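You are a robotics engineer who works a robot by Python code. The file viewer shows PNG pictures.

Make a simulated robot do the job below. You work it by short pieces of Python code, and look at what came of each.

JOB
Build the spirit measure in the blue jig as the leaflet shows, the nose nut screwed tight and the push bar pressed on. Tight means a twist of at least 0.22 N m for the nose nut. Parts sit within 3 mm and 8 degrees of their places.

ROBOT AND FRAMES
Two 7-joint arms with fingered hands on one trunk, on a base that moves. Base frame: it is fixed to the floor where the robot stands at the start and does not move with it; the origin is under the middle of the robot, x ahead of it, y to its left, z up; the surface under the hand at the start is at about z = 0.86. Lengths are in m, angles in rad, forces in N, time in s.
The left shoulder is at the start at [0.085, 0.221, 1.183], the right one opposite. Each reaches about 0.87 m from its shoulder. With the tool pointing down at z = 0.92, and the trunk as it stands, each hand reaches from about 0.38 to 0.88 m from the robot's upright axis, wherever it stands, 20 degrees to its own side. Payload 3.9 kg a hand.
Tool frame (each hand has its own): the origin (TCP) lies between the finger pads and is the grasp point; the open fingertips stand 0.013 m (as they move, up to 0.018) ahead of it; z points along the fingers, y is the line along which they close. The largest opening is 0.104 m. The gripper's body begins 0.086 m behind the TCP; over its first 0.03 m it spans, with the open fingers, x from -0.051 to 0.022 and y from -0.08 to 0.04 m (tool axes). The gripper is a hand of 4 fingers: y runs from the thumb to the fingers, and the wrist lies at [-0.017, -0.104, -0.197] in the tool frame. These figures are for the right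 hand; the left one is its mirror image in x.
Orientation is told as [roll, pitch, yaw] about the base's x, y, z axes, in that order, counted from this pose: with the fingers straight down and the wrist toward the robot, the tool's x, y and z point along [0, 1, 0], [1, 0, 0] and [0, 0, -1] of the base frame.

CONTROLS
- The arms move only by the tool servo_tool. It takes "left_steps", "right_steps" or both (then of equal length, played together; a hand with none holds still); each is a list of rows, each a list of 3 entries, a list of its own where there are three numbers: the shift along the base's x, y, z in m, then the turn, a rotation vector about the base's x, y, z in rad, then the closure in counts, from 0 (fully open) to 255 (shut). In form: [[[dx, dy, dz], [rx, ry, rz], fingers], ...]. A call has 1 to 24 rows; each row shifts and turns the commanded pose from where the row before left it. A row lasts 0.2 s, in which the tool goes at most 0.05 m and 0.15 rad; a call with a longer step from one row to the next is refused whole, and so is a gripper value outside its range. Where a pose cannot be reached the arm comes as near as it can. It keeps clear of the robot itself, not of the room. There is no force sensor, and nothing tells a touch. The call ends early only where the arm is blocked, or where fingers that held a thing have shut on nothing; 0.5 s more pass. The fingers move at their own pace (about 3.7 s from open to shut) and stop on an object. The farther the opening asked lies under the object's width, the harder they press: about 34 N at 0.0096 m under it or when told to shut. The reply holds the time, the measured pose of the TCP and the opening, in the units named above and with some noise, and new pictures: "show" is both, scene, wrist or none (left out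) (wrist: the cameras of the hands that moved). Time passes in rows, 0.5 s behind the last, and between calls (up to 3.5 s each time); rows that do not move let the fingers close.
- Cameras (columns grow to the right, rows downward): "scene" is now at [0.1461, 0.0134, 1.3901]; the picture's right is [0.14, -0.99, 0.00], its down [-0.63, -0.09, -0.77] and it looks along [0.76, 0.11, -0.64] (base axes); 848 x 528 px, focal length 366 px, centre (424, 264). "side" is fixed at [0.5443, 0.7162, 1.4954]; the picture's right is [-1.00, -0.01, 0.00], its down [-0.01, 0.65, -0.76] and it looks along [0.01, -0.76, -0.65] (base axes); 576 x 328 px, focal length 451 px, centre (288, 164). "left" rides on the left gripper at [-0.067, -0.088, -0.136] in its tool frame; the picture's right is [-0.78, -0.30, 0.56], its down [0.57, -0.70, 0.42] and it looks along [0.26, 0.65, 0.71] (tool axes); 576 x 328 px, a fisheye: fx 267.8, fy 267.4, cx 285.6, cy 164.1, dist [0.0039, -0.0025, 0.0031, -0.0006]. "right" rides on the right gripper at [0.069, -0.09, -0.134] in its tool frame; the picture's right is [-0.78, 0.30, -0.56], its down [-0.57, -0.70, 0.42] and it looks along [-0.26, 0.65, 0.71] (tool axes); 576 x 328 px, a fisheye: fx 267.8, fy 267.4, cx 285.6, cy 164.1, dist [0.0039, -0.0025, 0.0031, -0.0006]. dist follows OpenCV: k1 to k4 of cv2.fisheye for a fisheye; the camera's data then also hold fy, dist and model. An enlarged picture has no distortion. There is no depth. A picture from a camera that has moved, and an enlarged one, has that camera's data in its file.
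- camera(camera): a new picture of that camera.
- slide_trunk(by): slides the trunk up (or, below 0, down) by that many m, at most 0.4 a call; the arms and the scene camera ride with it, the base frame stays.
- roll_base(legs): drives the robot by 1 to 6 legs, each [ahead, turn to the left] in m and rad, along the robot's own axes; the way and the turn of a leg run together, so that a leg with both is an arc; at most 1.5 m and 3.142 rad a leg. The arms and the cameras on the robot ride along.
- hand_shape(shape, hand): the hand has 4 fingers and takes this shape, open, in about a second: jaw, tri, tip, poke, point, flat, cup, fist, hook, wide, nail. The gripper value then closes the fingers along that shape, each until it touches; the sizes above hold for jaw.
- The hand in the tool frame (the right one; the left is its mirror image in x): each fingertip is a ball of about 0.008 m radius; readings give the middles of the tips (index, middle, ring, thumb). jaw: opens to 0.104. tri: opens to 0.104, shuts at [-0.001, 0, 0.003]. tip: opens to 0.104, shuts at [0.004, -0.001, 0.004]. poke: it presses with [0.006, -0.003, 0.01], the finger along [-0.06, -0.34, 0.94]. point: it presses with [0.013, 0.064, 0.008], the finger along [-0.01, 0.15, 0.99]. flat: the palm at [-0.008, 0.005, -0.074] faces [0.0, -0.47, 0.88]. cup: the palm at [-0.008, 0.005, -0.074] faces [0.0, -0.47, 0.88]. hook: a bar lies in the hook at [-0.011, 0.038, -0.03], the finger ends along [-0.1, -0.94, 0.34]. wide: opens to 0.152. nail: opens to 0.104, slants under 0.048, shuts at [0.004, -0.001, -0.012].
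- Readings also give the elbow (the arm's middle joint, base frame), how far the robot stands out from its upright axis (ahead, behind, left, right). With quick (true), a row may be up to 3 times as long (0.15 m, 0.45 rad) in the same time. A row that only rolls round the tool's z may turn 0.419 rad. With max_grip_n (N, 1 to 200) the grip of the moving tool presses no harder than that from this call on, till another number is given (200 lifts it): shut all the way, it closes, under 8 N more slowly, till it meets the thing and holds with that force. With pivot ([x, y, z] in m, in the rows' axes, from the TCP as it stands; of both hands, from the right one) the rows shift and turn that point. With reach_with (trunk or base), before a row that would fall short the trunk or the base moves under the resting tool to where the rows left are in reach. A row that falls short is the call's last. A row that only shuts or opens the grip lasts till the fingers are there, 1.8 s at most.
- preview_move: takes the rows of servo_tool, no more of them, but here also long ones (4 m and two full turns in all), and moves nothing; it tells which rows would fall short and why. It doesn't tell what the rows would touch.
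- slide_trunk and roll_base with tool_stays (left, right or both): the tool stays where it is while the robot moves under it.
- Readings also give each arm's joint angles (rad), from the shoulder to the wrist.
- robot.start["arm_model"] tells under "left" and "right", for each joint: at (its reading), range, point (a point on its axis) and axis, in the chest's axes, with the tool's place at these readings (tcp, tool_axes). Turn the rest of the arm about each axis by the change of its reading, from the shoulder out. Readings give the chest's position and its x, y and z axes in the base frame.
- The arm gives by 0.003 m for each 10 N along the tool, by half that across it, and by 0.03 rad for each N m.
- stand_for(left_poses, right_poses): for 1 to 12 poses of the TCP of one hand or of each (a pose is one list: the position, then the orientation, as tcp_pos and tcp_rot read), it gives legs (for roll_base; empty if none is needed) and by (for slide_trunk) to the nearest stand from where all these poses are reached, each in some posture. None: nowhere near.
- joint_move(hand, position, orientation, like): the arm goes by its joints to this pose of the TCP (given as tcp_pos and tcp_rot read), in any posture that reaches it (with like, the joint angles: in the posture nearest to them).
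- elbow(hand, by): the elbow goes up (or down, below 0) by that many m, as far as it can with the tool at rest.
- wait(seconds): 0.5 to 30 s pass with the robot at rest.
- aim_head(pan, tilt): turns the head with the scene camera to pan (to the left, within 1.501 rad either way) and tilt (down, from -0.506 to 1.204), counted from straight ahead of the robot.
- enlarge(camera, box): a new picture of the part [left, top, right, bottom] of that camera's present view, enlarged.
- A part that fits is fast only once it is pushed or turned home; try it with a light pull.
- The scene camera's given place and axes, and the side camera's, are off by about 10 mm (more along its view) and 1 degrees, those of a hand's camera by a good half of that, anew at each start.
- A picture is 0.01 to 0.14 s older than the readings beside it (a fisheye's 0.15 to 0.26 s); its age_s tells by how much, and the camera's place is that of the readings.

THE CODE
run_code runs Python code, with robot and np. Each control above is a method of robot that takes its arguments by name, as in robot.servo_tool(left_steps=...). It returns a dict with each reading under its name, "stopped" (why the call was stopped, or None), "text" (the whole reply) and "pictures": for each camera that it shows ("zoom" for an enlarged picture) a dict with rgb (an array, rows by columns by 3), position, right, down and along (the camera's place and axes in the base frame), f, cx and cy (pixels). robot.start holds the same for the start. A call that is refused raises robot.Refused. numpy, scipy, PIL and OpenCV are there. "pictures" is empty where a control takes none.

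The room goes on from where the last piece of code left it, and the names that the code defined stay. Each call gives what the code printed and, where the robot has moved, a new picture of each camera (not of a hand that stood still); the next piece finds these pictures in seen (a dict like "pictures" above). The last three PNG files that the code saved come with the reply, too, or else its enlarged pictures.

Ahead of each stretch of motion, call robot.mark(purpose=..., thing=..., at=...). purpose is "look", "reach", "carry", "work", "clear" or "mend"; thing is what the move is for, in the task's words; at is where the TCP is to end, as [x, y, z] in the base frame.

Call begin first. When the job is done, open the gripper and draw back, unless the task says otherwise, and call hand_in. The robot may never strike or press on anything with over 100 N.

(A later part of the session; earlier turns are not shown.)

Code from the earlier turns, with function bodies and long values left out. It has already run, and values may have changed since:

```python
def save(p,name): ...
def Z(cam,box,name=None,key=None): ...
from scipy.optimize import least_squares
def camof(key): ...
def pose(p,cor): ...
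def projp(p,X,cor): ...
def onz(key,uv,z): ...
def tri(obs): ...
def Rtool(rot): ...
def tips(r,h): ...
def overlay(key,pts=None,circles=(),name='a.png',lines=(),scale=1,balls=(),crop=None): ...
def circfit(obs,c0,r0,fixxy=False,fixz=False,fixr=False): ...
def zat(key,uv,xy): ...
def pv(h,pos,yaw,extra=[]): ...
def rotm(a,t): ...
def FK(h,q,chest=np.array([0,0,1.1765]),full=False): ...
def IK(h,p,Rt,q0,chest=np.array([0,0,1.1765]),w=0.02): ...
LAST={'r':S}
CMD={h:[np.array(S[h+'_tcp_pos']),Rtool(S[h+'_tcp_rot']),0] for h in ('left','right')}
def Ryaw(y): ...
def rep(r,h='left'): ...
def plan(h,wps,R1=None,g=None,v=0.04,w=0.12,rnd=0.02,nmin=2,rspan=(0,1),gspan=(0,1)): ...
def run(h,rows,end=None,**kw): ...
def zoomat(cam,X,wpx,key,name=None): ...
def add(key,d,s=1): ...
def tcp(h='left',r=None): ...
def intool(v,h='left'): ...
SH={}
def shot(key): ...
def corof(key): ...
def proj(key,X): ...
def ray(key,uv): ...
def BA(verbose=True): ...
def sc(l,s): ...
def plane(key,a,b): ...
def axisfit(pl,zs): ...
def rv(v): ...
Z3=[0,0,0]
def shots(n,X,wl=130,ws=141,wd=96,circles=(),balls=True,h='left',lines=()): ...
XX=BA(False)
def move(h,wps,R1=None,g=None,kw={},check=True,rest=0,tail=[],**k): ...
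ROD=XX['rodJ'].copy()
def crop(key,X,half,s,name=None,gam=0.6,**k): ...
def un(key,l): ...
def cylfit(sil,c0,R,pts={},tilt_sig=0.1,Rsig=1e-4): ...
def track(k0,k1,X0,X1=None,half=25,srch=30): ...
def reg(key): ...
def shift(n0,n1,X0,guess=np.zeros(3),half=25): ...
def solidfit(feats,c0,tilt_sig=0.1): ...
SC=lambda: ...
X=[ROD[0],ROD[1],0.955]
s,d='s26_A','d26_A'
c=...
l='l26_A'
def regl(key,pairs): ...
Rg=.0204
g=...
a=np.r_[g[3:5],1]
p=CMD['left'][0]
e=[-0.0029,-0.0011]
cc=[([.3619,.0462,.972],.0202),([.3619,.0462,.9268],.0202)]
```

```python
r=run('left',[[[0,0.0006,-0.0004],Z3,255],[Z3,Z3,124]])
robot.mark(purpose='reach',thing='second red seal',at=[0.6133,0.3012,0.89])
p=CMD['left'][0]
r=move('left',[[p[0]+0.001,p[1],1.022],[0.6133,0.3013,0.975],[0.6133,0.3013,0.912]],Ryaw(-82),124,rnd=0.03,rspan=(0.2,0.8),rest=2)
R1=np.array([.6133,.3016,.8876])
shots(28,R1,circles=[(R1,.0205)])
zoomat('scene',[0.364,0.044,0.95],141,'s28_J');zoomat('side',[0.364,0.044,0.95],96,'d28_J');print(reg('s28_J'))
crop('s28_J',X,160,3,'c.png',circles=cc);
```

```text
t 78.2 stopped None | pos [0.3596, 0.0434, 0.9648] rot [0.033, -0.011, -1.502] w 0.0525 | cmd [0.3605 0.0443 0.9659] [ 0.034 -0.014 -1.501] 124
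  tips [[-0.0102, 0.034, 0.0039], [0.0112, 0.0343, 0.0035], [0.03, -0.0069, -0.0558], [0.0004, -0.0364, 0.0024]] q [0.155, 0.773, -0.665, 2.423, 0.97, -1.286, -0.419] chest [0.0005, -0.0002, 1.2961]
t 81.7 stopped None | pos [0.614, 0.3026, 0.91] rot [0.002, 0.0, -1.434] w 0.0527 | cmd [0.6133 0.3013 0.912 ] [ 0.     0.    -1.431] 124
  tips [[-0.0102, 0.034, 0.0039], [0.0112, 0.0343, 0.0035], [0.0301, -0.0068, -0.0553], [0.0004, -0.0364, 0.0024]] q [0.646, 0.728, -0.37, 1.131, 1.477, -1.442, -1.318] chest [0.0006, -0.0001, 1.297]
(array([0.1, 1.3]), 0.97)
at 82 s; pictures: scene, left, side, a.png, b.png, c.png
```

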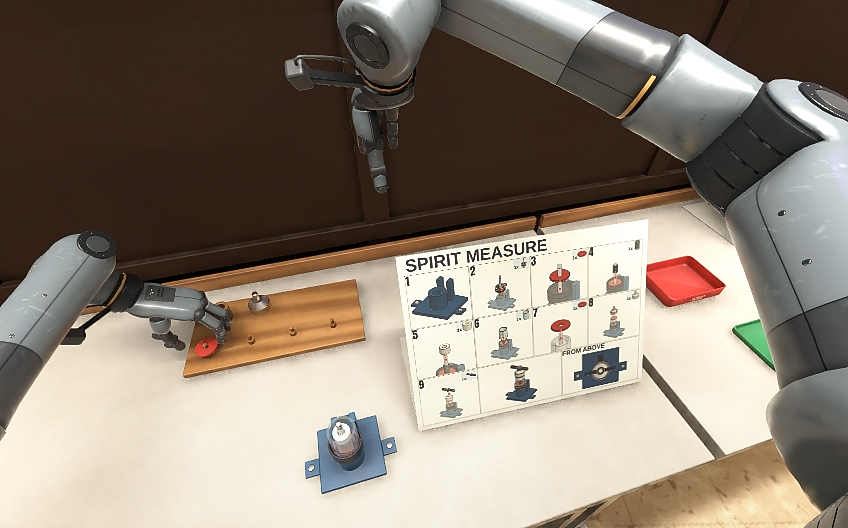

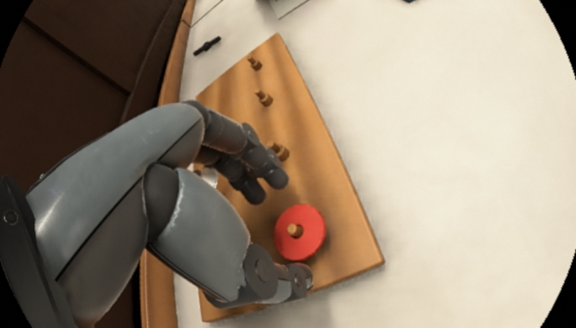

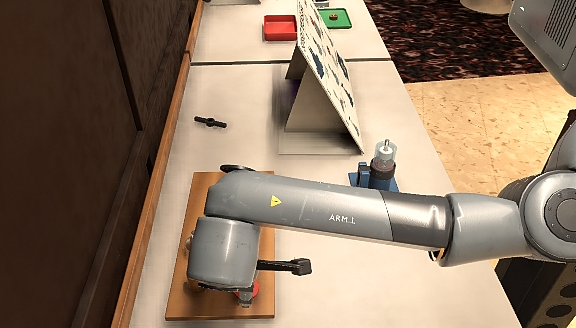

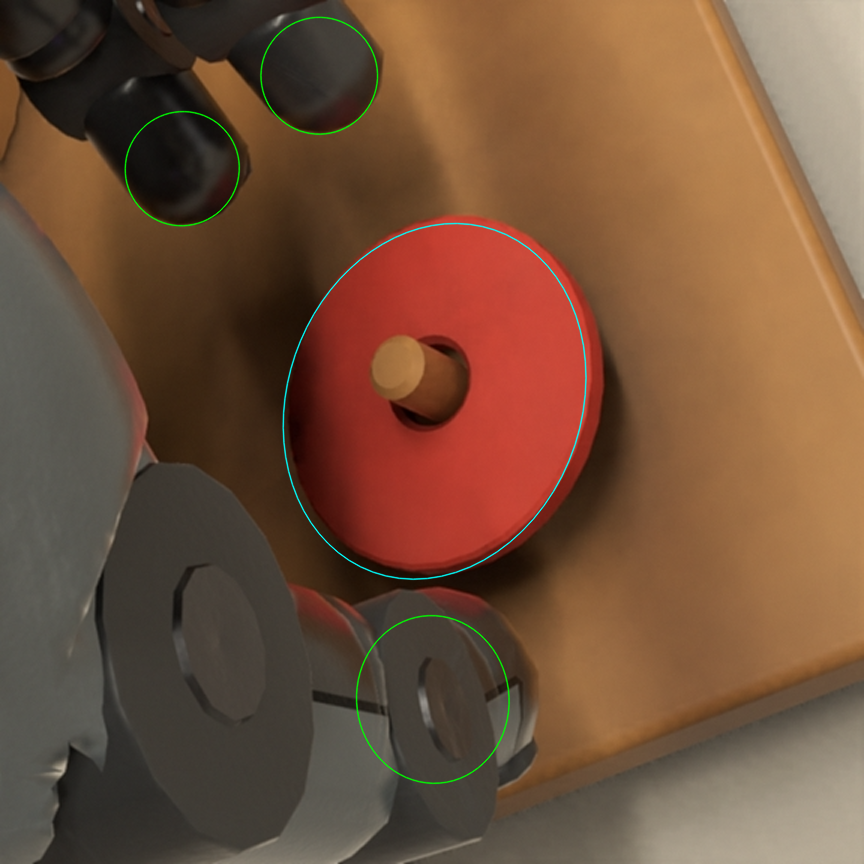

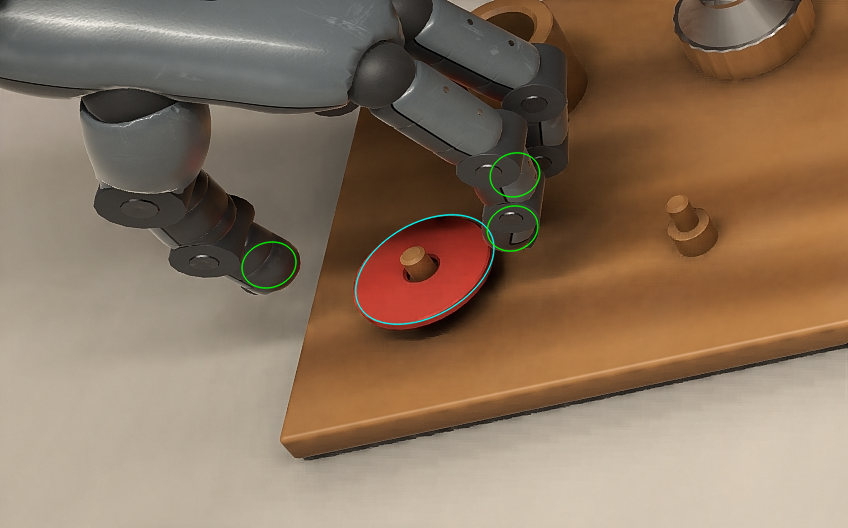

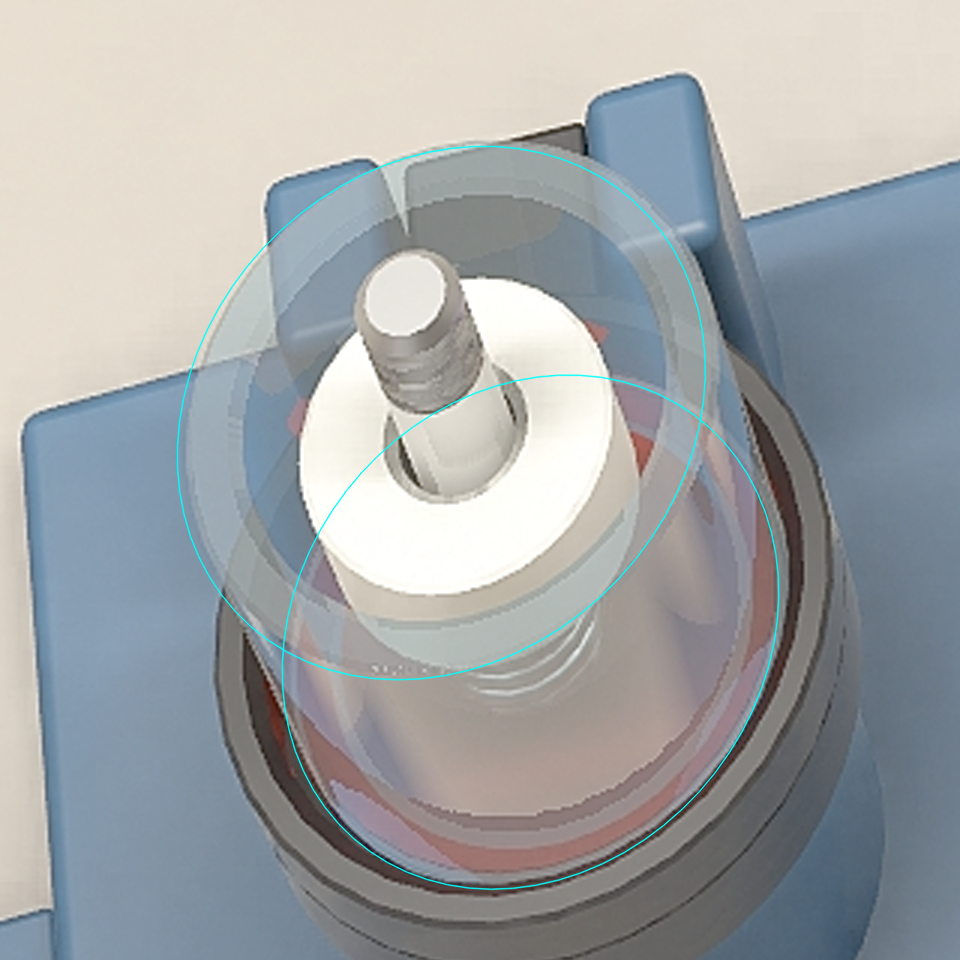

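```python
p=CMD['left'][0]
r=move('left',[[p[0]-0.0012,p[1]-0.0021,0.8908]],v=0.009,rest=1,tail=[255],kw=dict(max_grip_n=7))
shots(29,R1,circles=[(R1,.0205)],balls=False)
crop('d28_J',X,120,4,'c.png',circles=cc);
```

```text
t 84.4 stopped None | pos [0.6115, 0.2996, 0.889] rot [0.003, 0.0, -1.434] w 0.0349 | cmd [0.6121 0.2992 0.8908] [ 0.     0.    -1.431] 255
  tips [[-0.0089, 0.021, 0.0039], [0.011, 0.0231, 0.0041], [0.0308, -0.0068, -0.0567], [0.0006, -0.029, 0.003]] q [0.635, 0.702, -0.382, 1.098, 1.464, -1.412, -1.347] chest [0.0005, -0.0002, 1.2969]
at 84 s; pictures: scene, left, side, a.png, b.png, c.png
```

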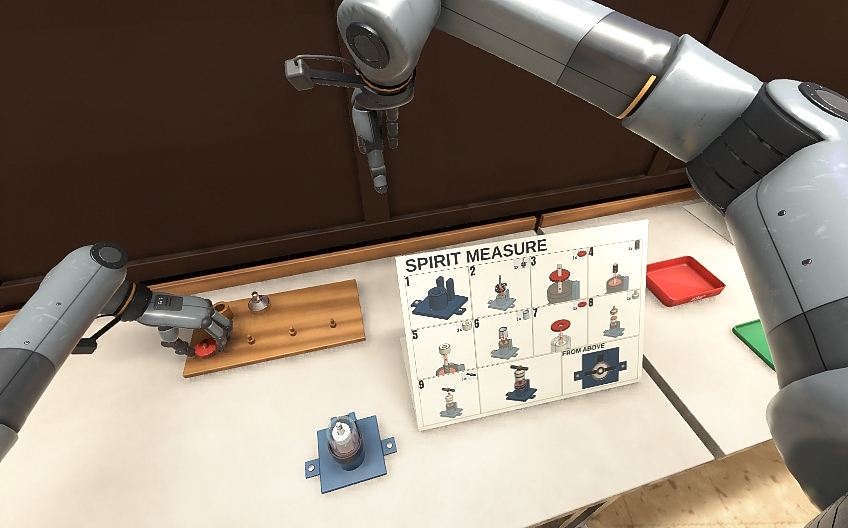

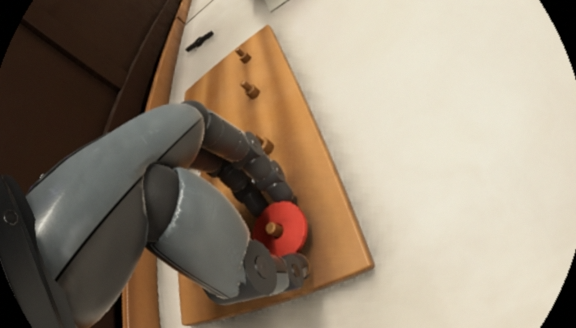

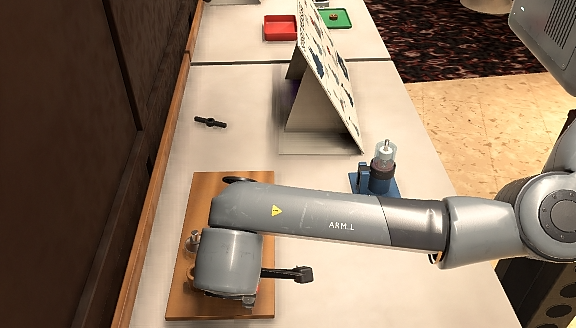

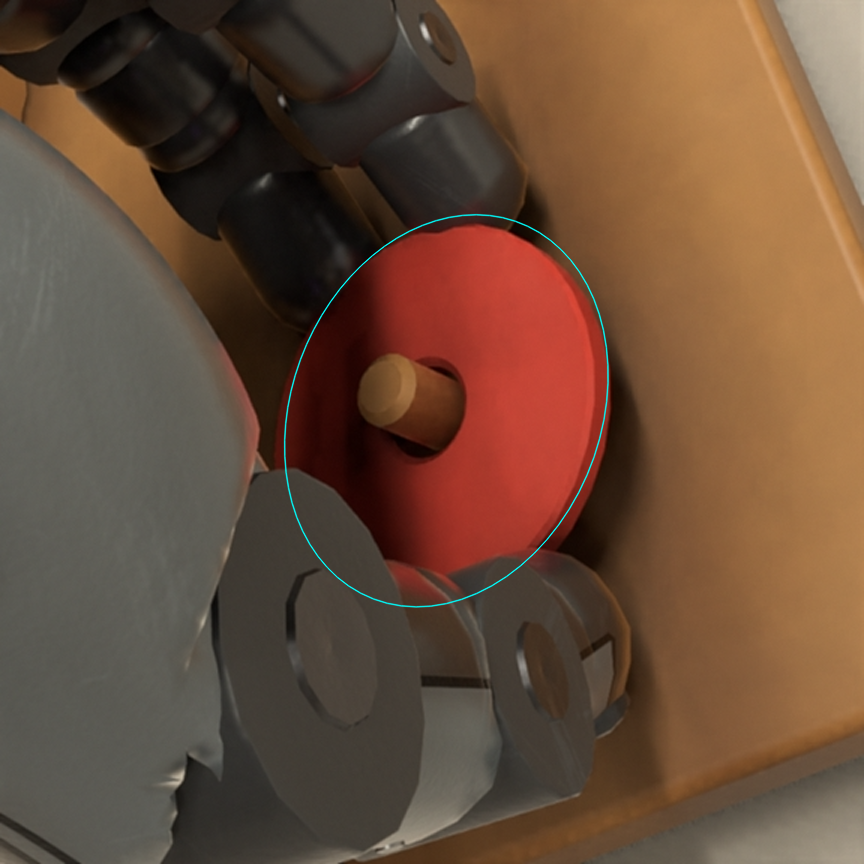

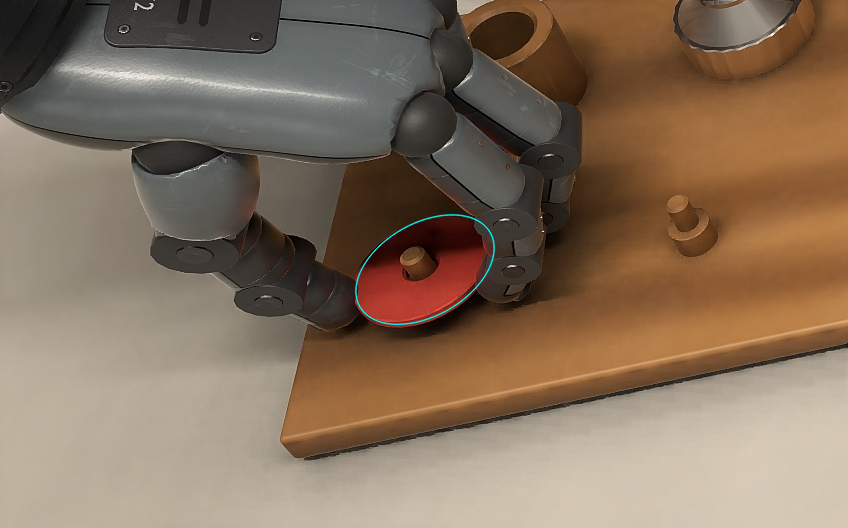

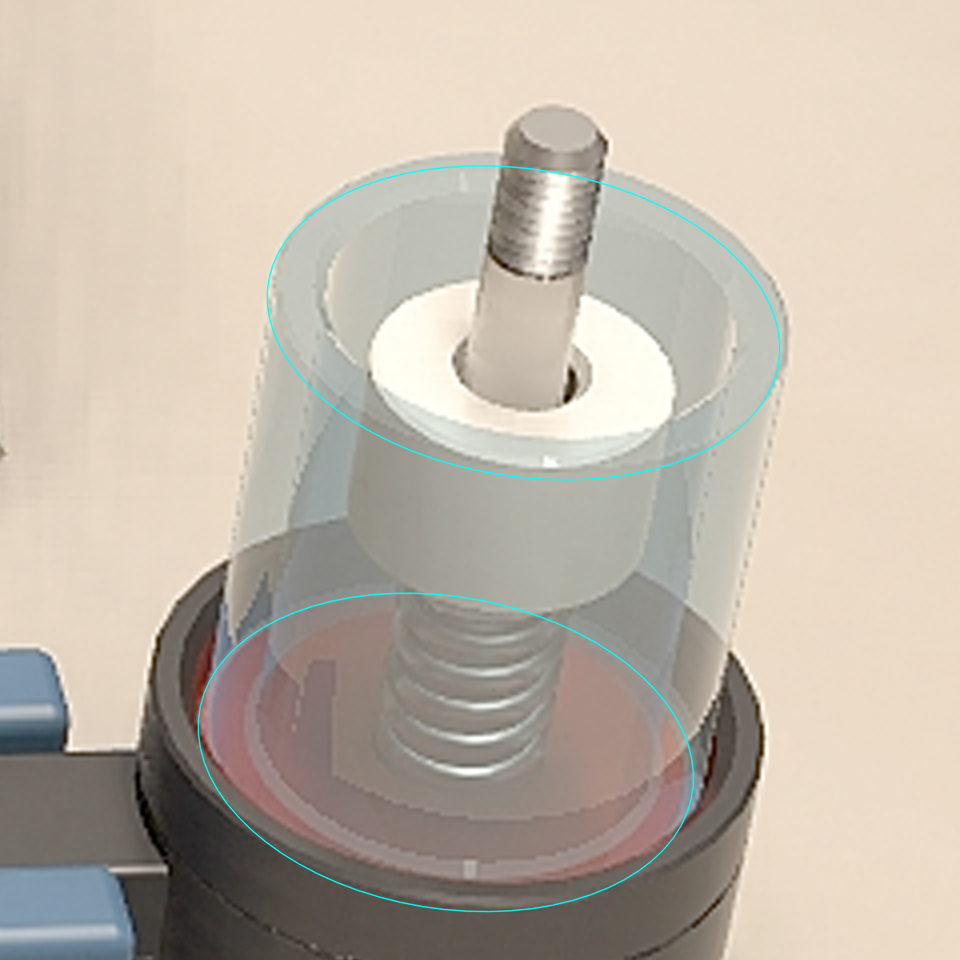

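```python
robot.mark(purpose='carry',thing='second red seal',at=[0.3626,0.0446,1.0])
p=CMD['left'][0]
r=move('left',[[p[0],p[1],0.96],[0.45,0.135,1.025],[0.3630,0.0443,1.025],[0.3630,0.0443,1.001]],rnd=0.04,rest=2,v=0.035)
SC=lambda: [(intool([.001,-.002,.001]),.0205),(intool([.001,-.002,.001]),.0056),(ROD,.003)]
shots(30,ROD,circles=SC(),balls=False);print(reg('s30_A'))
X=ROD+[0,0,0.003]
crop('s30_A',X,120,4,'b.png');crop('d30_A',X,90,5,'c.png');
```

```text
t 88.1 stopped None | pos [0.3617, 0.0443, 0.998] rot [0.003, 0.0, -1.434] w 0.0324 | cmd [0.363  0.0443 1.001 ] [ 0.     0.    -1.431] 255
  tips [[-0.0089, 0.021, 0.0039], [0.011, 0.0224, 0.0043], [0.0299, -0.0042, -0.0632], [0.0001, -0.028, 0.0029]] q [0.206, 0.78, -0.621, 2.471, 1.005, -1.349, -0.279] chest [0.0004, -0.0002, 1.297]
(array([0.2, 1.2]), 0.95)
at 88 s; pictures: scene, left, side, a.png, b.png, c.png
```

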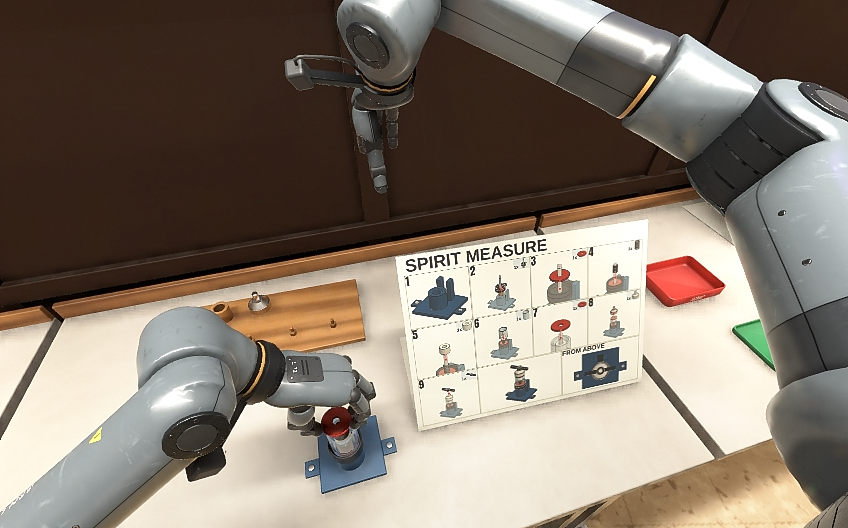

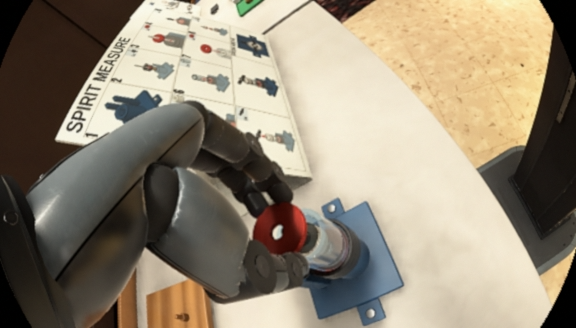

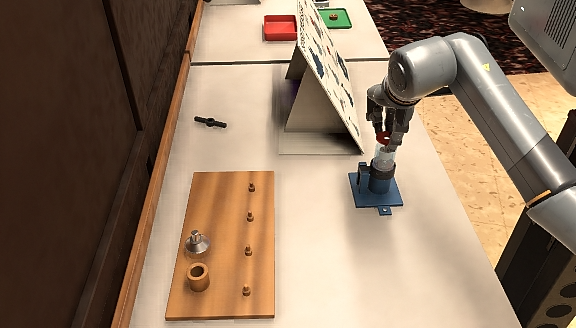

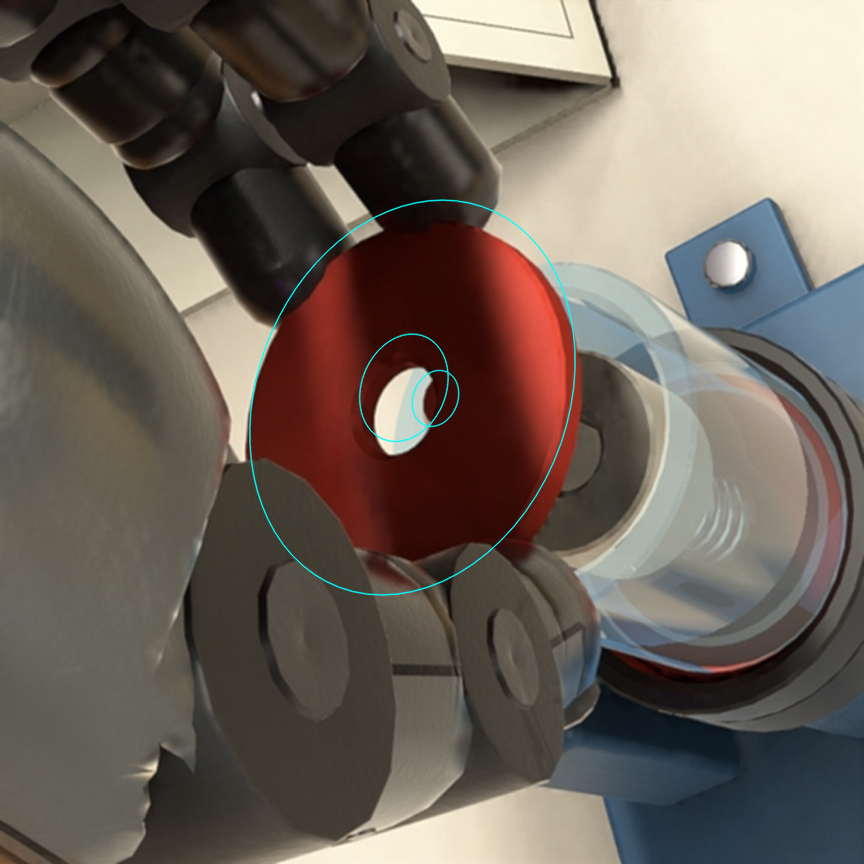

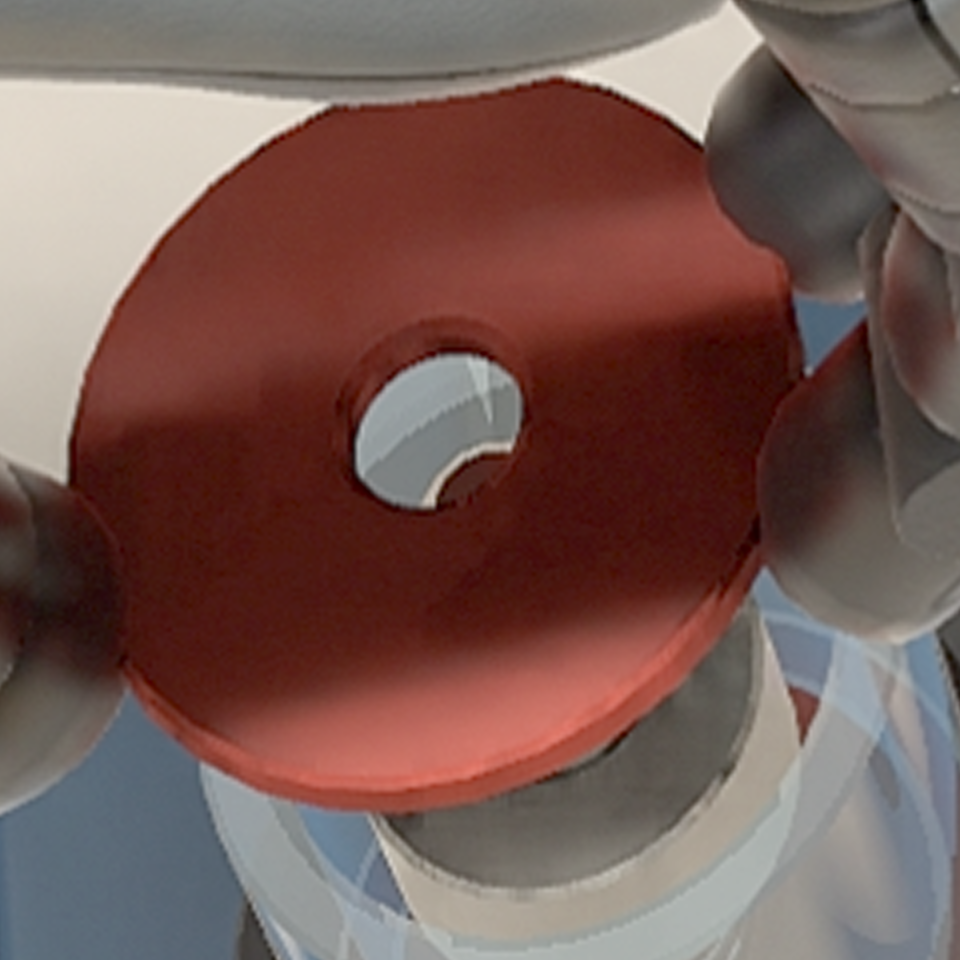

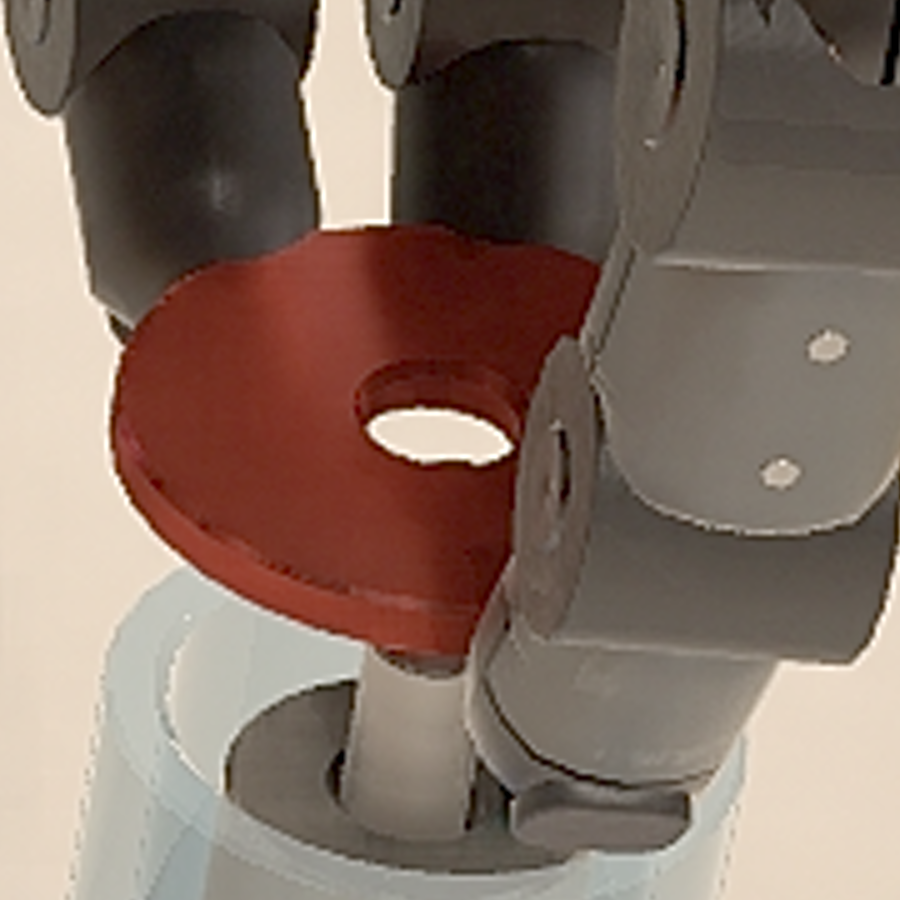

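```python
o={'s30_A':un('s30_A',[(439,432)])[0],'d30_A':un('d30_A',[(440,435)])[0]}
H=tri(o);print(H,{k:(proj(k,H)-uv).round(1) for k,uv in o.items()},proj('l30_A',H)*1.5)
ROD=np.array([0.3623,0.0460,0.9911])
d=ROD-H;d[2]=0;d+=[-0.0004,0.0002,0];print(d)
if np.linalg.norm(d)<0.004:
    robot.mark(purpose='carry',thing='second red seal',at=[0.362,0.043,0.981])
    p=CMD['left'][0]
    r=move('left',[p+d+[0,0,-0.003],p+d+[0,0,0.9815-H[2]]],v=0.004,rnd=0.001,rest=1)
    shots(31,ROD,circles=[],balls=False)
```

```text
[0.3643 0.0477 0.9967] {'s30_A': array([-0.5,  1.5]), 'd30_A': array([-0.9, -0.5])} [392.5736 406.222 ]
[-0.0024 -0.0015  0.    ]
t 89.6 stopped None | pos [0.3592, 0.0439, 0.9856] rot [0.002, 0.0, -1.434] w 0.0324 | cmd [0.3606 0.0428 0.9858] [ 0.     0.    -1.431] 255
  tips [[-0.0089, 0.021, 0.0039], [0.011, 0.0224, 0.0043], [0.0299, -0.0042, -0.0632], [0.0001, -0.028, 0.0029]] q [0.187, 0.78, -0.649, 2.456, 0.974, -1.321, -0.295] chest [0.0004, -0.0002, 1.297]
at 90 s; pictures: scene, left, side, a.png, b.png, c.png
```

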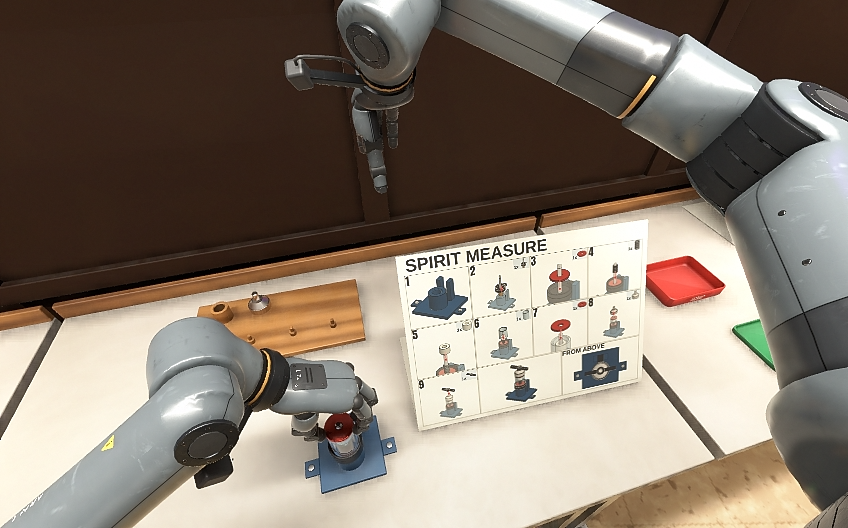

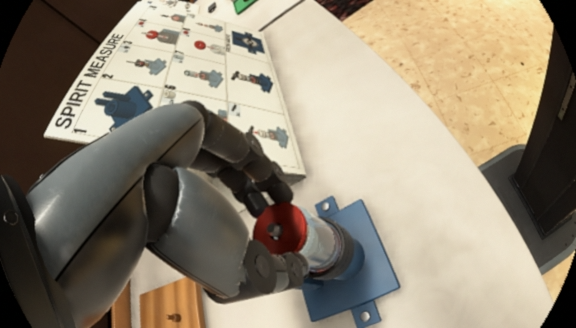

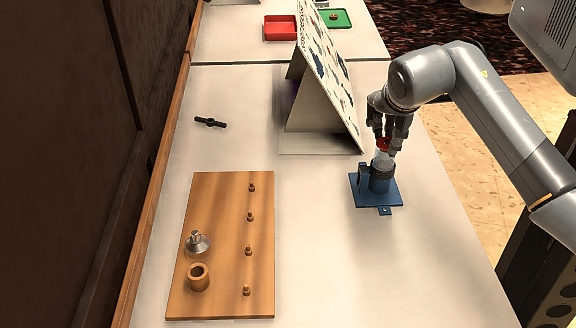

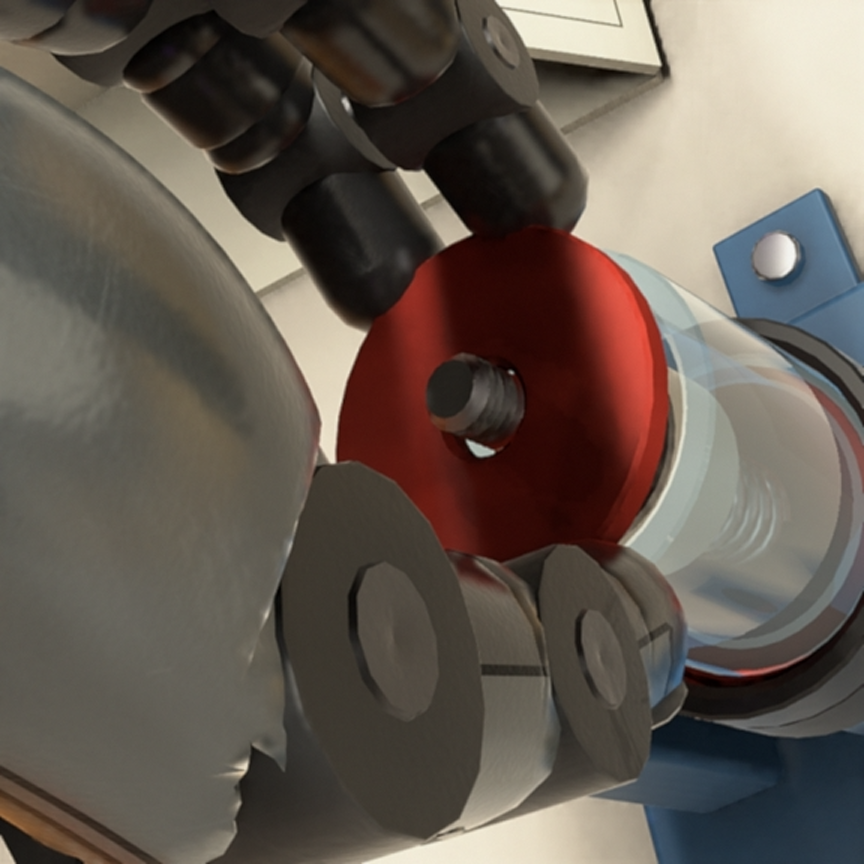

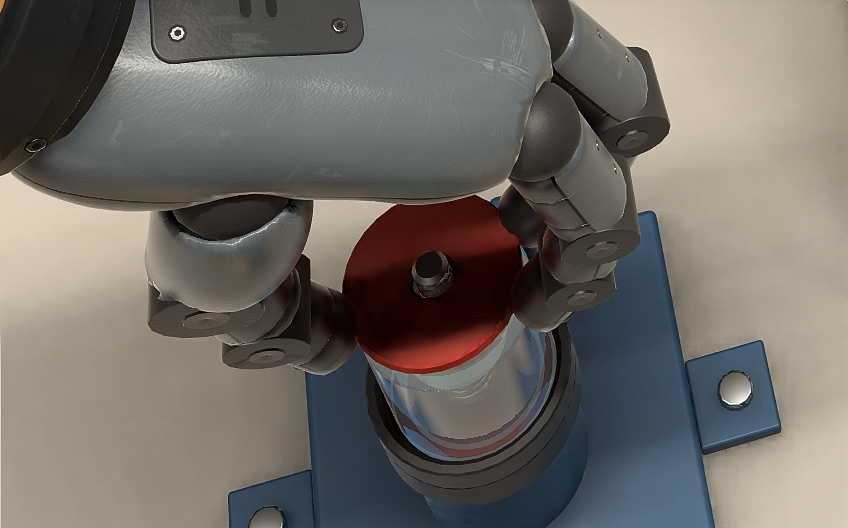

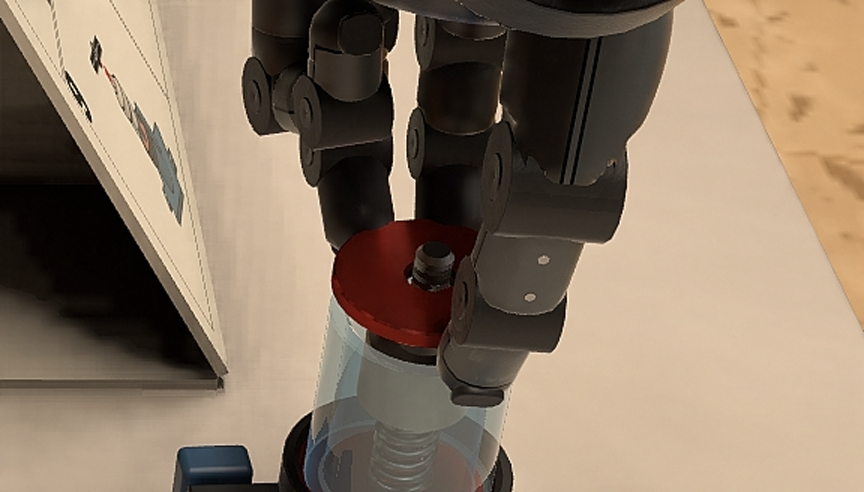

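```python
r=run('left',[[[0,-0.0001,-0.0013],Z3,255],[[0,-0.0001,-0.0012],Z3,255]])
robot.mark(purpose='clear',thing='second red seal',at=[0.3606,0.0426,0.983])
r=run('left',[[Z3,Z3,118]])
NUT=np.array([0.7057,0.2134,0.889]);Rs=Ryaw(-45);tgt=NUT-Rs@[0.001,-0.0008,0]+[0.0005,0,0]
robot.mark(purpose='reach',thing='nose nut',at=[tgt[0],tgt[1],0.888])
p=CMD['left'][0]
r=move('left',[[p[0]+0.001,p[1],1.025],[tgt[0],tgt[1],0.985],[tgt[0],tgt[1],0.915]],Rs,118,rnd=0.03,rspan=(0.2,0.8),rest=2)
shots(32,NUT,circles=[(NUT,.022),(XX['nut'],.005)])
zoomat('scene',[0.364,0.044,0.95],141,'s32_J');zoomat('side',[0.364,0.044,0.95],96,'d32_J');print(reg('s32_J'))
crop('s32_J',[.3623,.046,.955],160,3,'c.png',circles=[([.3623,.046,.976],.0205),(ROD,.003)]);
```

```text
t 90.3 stopped None | pos [0.3597, 0.0433, 0.9827] rot [0.002, 0.0, -1.434] w 0.0324 | cmd [0.3606 0.0426 0.9833] [ 0.     0.    -1.431] 255
  tips [[-0.0089, 0.021, 0.0039], [0.011, 0.0224, 0.0043], [0.0299, -0.0042, -0.0632], [0.0001, -0.028, 0.0029]] q [0.182, 0.78, -0.654, 2.454, 0.969, -1.316, -0.298] chest [0.0004, -0.0002, 1.2969]
t 92.0 stopped None | pos [0.3599, 0.0433, 0.9824] rot [0.003, 0.0, -1.434] w 0.0553 | cmd [0.3606 0.0426 0.9833] [ 0.     0.    -1.431] 118
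  tips [[-0.0099, 0.0361, 0.0043], [0.0108, 0.0348, 0.0034], [0.0302, -0.0076, -0.0538], [0.0007, -0.0371, 0.0029]] q [0.182, 0.78, -0.654, 2.452, 0.969, -1.316, -0.3] chest [0.0004, -0.0002, 1.2969]
t 95.5 stopped None | pos [0.705, 0.2118, 0.912] rot [-0.004, 0.002, -0.782] w 0.0555 | cmd [0.7061 0.2121 0.915 ] [ 0.     0.    -0.785] 118
  tips [[-0.0099, 0.0361, 0.0043], [0.0108, 0.0348, 0.0034], [0.0302, -0.0076, -0.0538], [0.0007, -0.0371, 0.0029]] q [0.733, 0.548, -0.489, 1.114, 1.096, -1.04, -0.527] chest [0.0007, -0.0002, 1.2966]
(array([0., 1.]), 0.97)
at 96 s; pictures: scene, left, side, a.png, b.png, c.png
```

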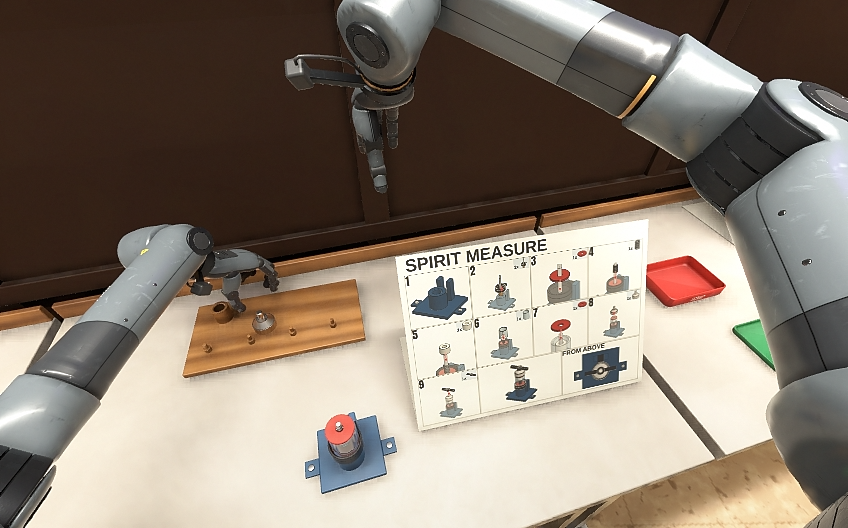

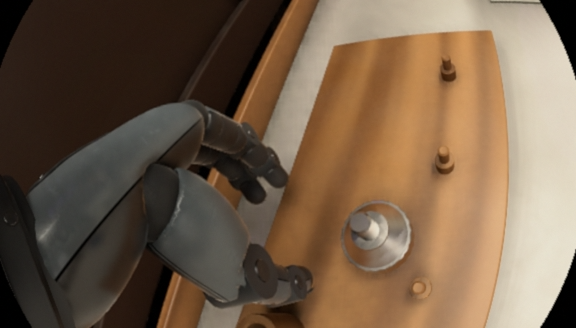

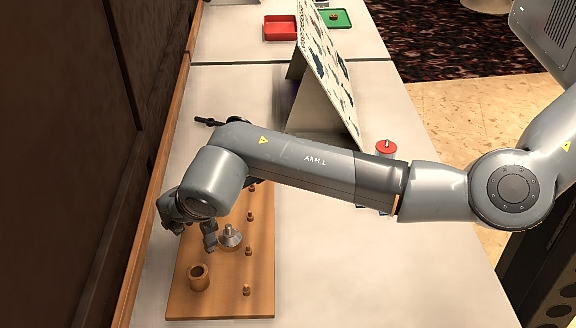

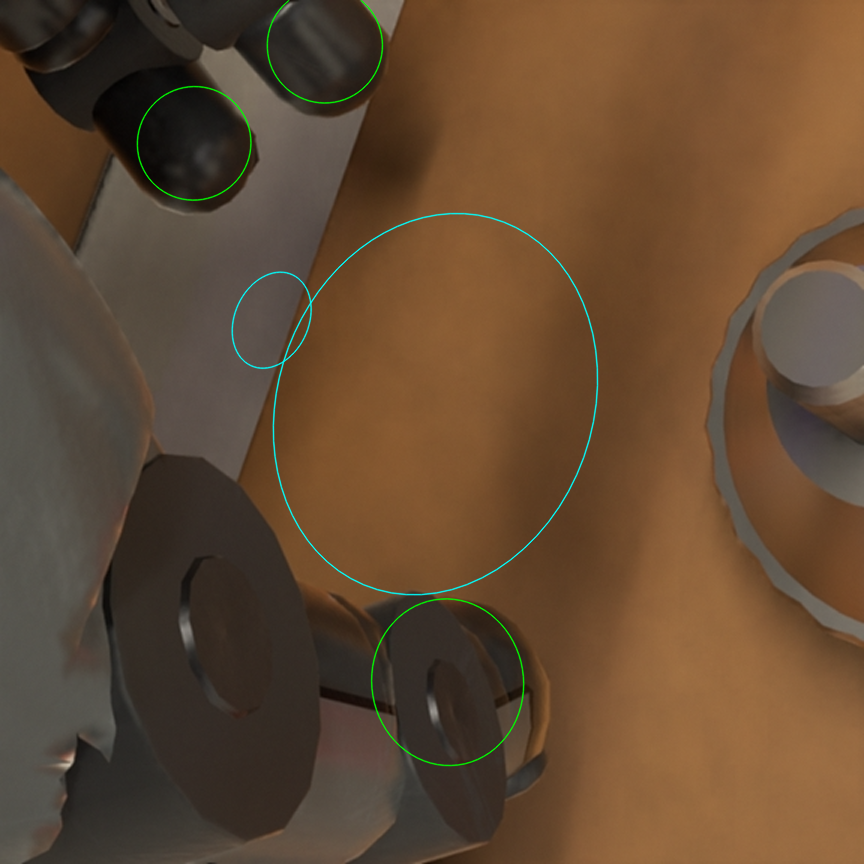

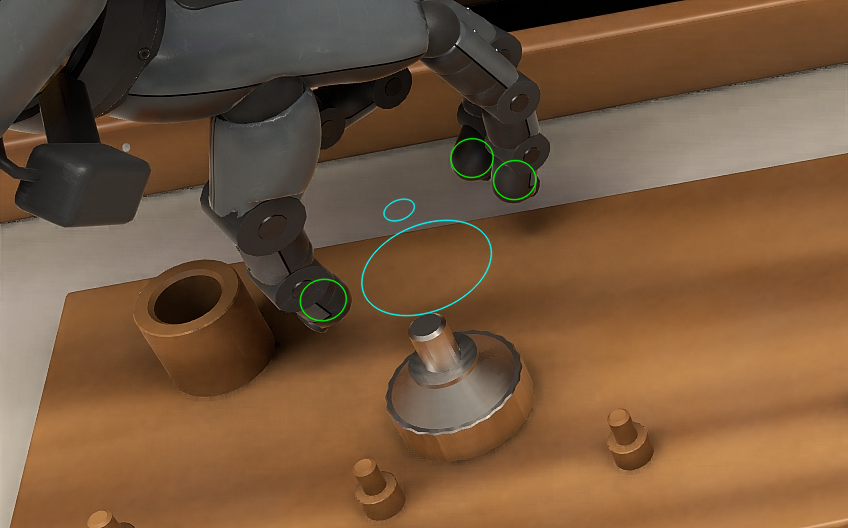

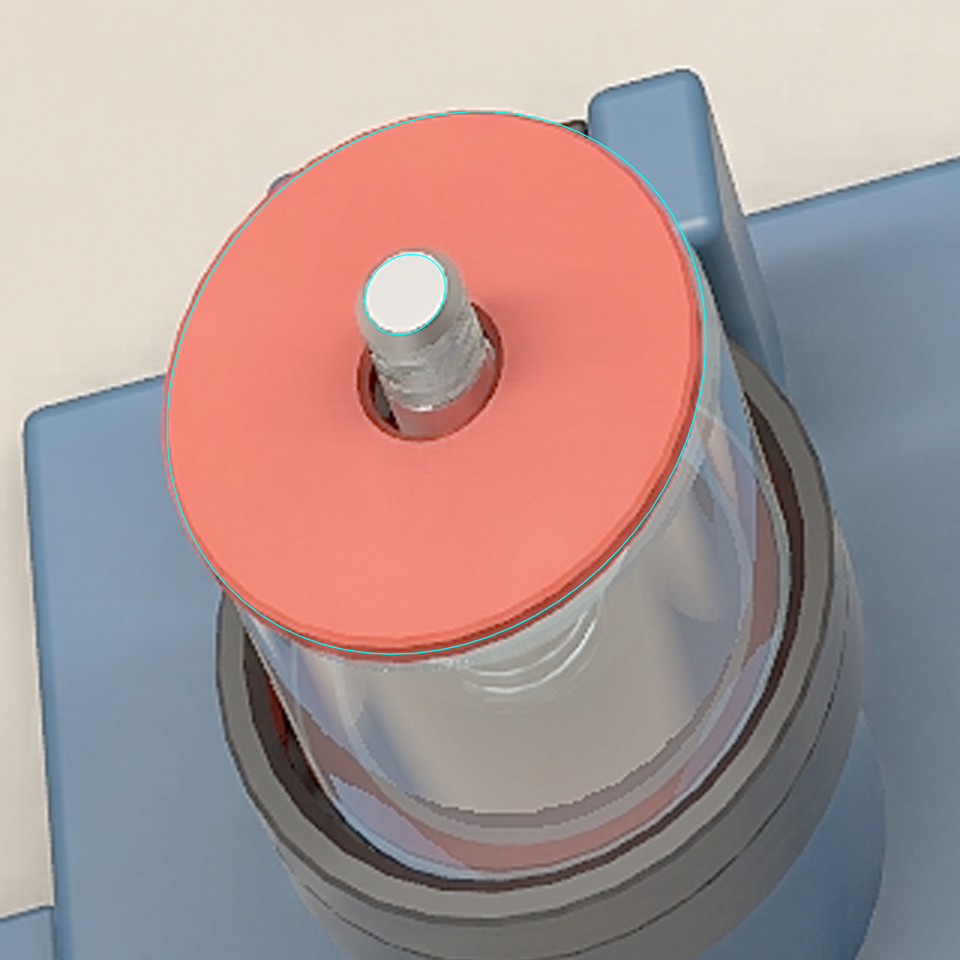

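```python
N2=tri({'s32_A':(426,325),'l32_A':(818/1.5,329/1.5)});print(N2,onz('s32_A',(426,325),0.9198))
zoomat('side',N2-[0,0,.02],96,'d32_N');zoomat('left',N2-[0,0,.02],130,'l32_N')
N2=onz('s32_A',(426,325),0.9198);cn=[(N2,.005),([N2[0],N2[1],.889],.022),([N2[0],N2[1],.874],.022)]
overlay('d32_N',circles=cn,name='a.png',scale=1.5);overlay('l32_N',circles=cn,name='b.png',scale=1.5)
zoomat('side',XX['bar'],96,'d32_bar');overlay('d32_bar',circles=[(XX['bar'],.006)],name='c.png',scale=1.5)
print(tips(LAST['r'],'left'))
```

```text
[0.6509 0.1997 0.9191] [0.6512 0.1991 0.9198]
[[0.7236 0.1793 0.9077]
 [0.7373 0.1949 0.9085]
 [0.7211 0.2387 0.9657]
 [0.6792 0.2384 0.9092]]
at 96 s; pictures: a.png, b.png, c.png
```

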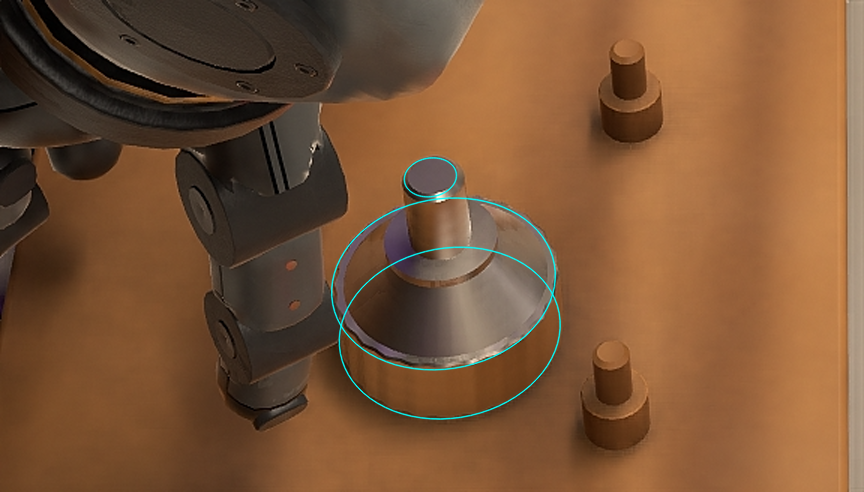

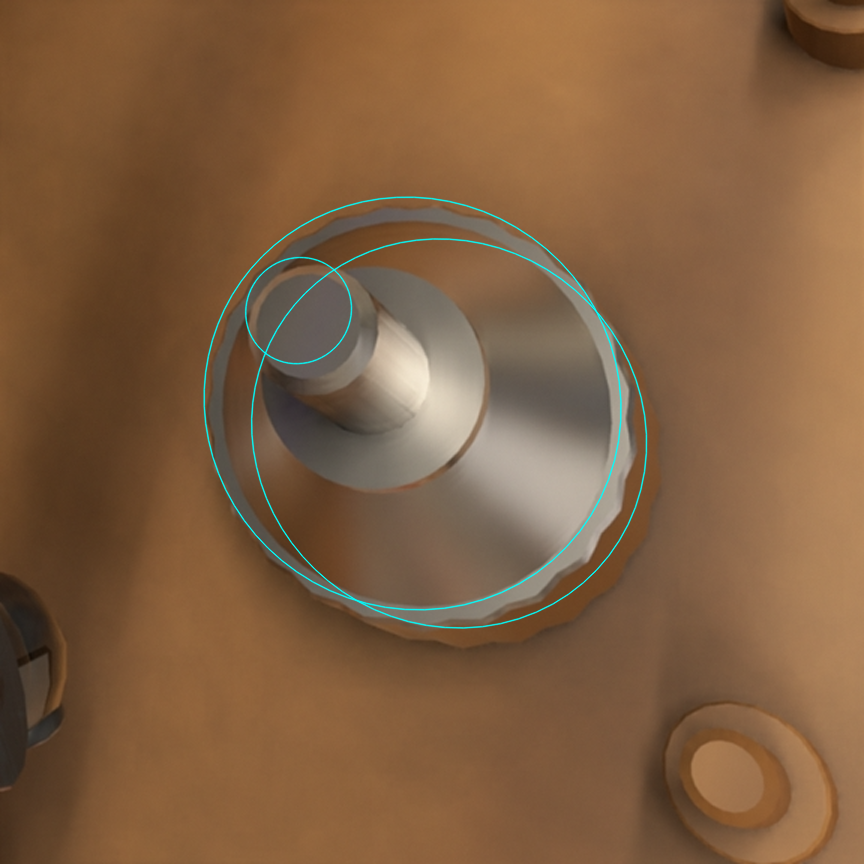

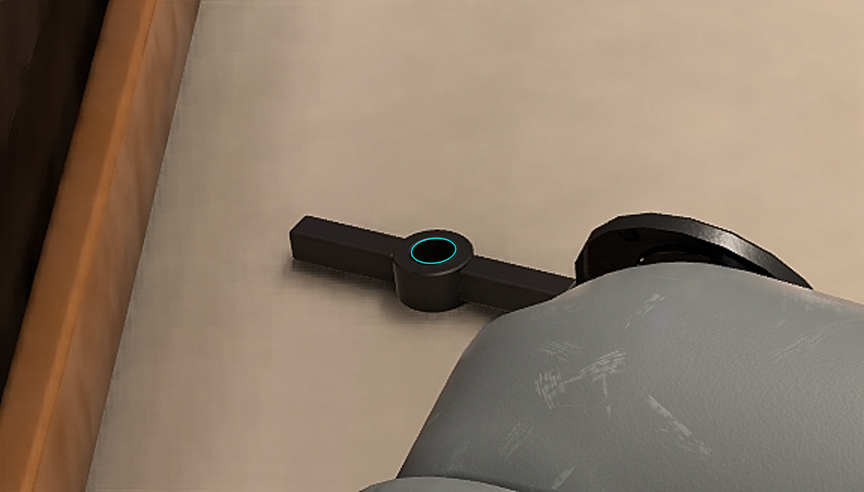

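```python
NUT=np.array([0.651,0.1993,0.889]);Rs=Ryaw(-82);tgt=NUT-Rs@[0.001,-0.0008,0]+[0.0003,0,0]
robot.mark(purpose='reach',thing='nose nut',at=[tgt[0],tgt[1],0.888])
r=move('left',[[0.693,0.209,0.94],[tgt[0],tgt[1],0.94],[tgt[0],tgt[1],0.908]],Rs,118,rnd=0.02,rspan=(0.1,0.8),rest=2,v=0.02)
shots(33,NUT,circles=[(NUT,.022),([NUT[0],NUT[1],.9198],.005)])
```

```text
t 98.0 stopped None | pos [0.6495, 0.1983, 0.9055] rot [-0.001, 0.002, -1.429] w 0.0555 | cmd [0.6504 0.1984 0.908 ] [ 0.     0.    -1.431] 118
  tips [[-0.0099, 0.0361, 0.0043], [0.0108, 0.0348, 0.0034], [0.0302, -0.0076, -0.0538], [0.0007, -0.0371, 0.0029]] q [0.78, 0.557, -0.487, 1.042, 1.4, -1.347, -1.199] chest [0.0005, -0.0002, 1.2966]
at 98 s; pictures: scene, left, side, a.png, b.png, c.png
```

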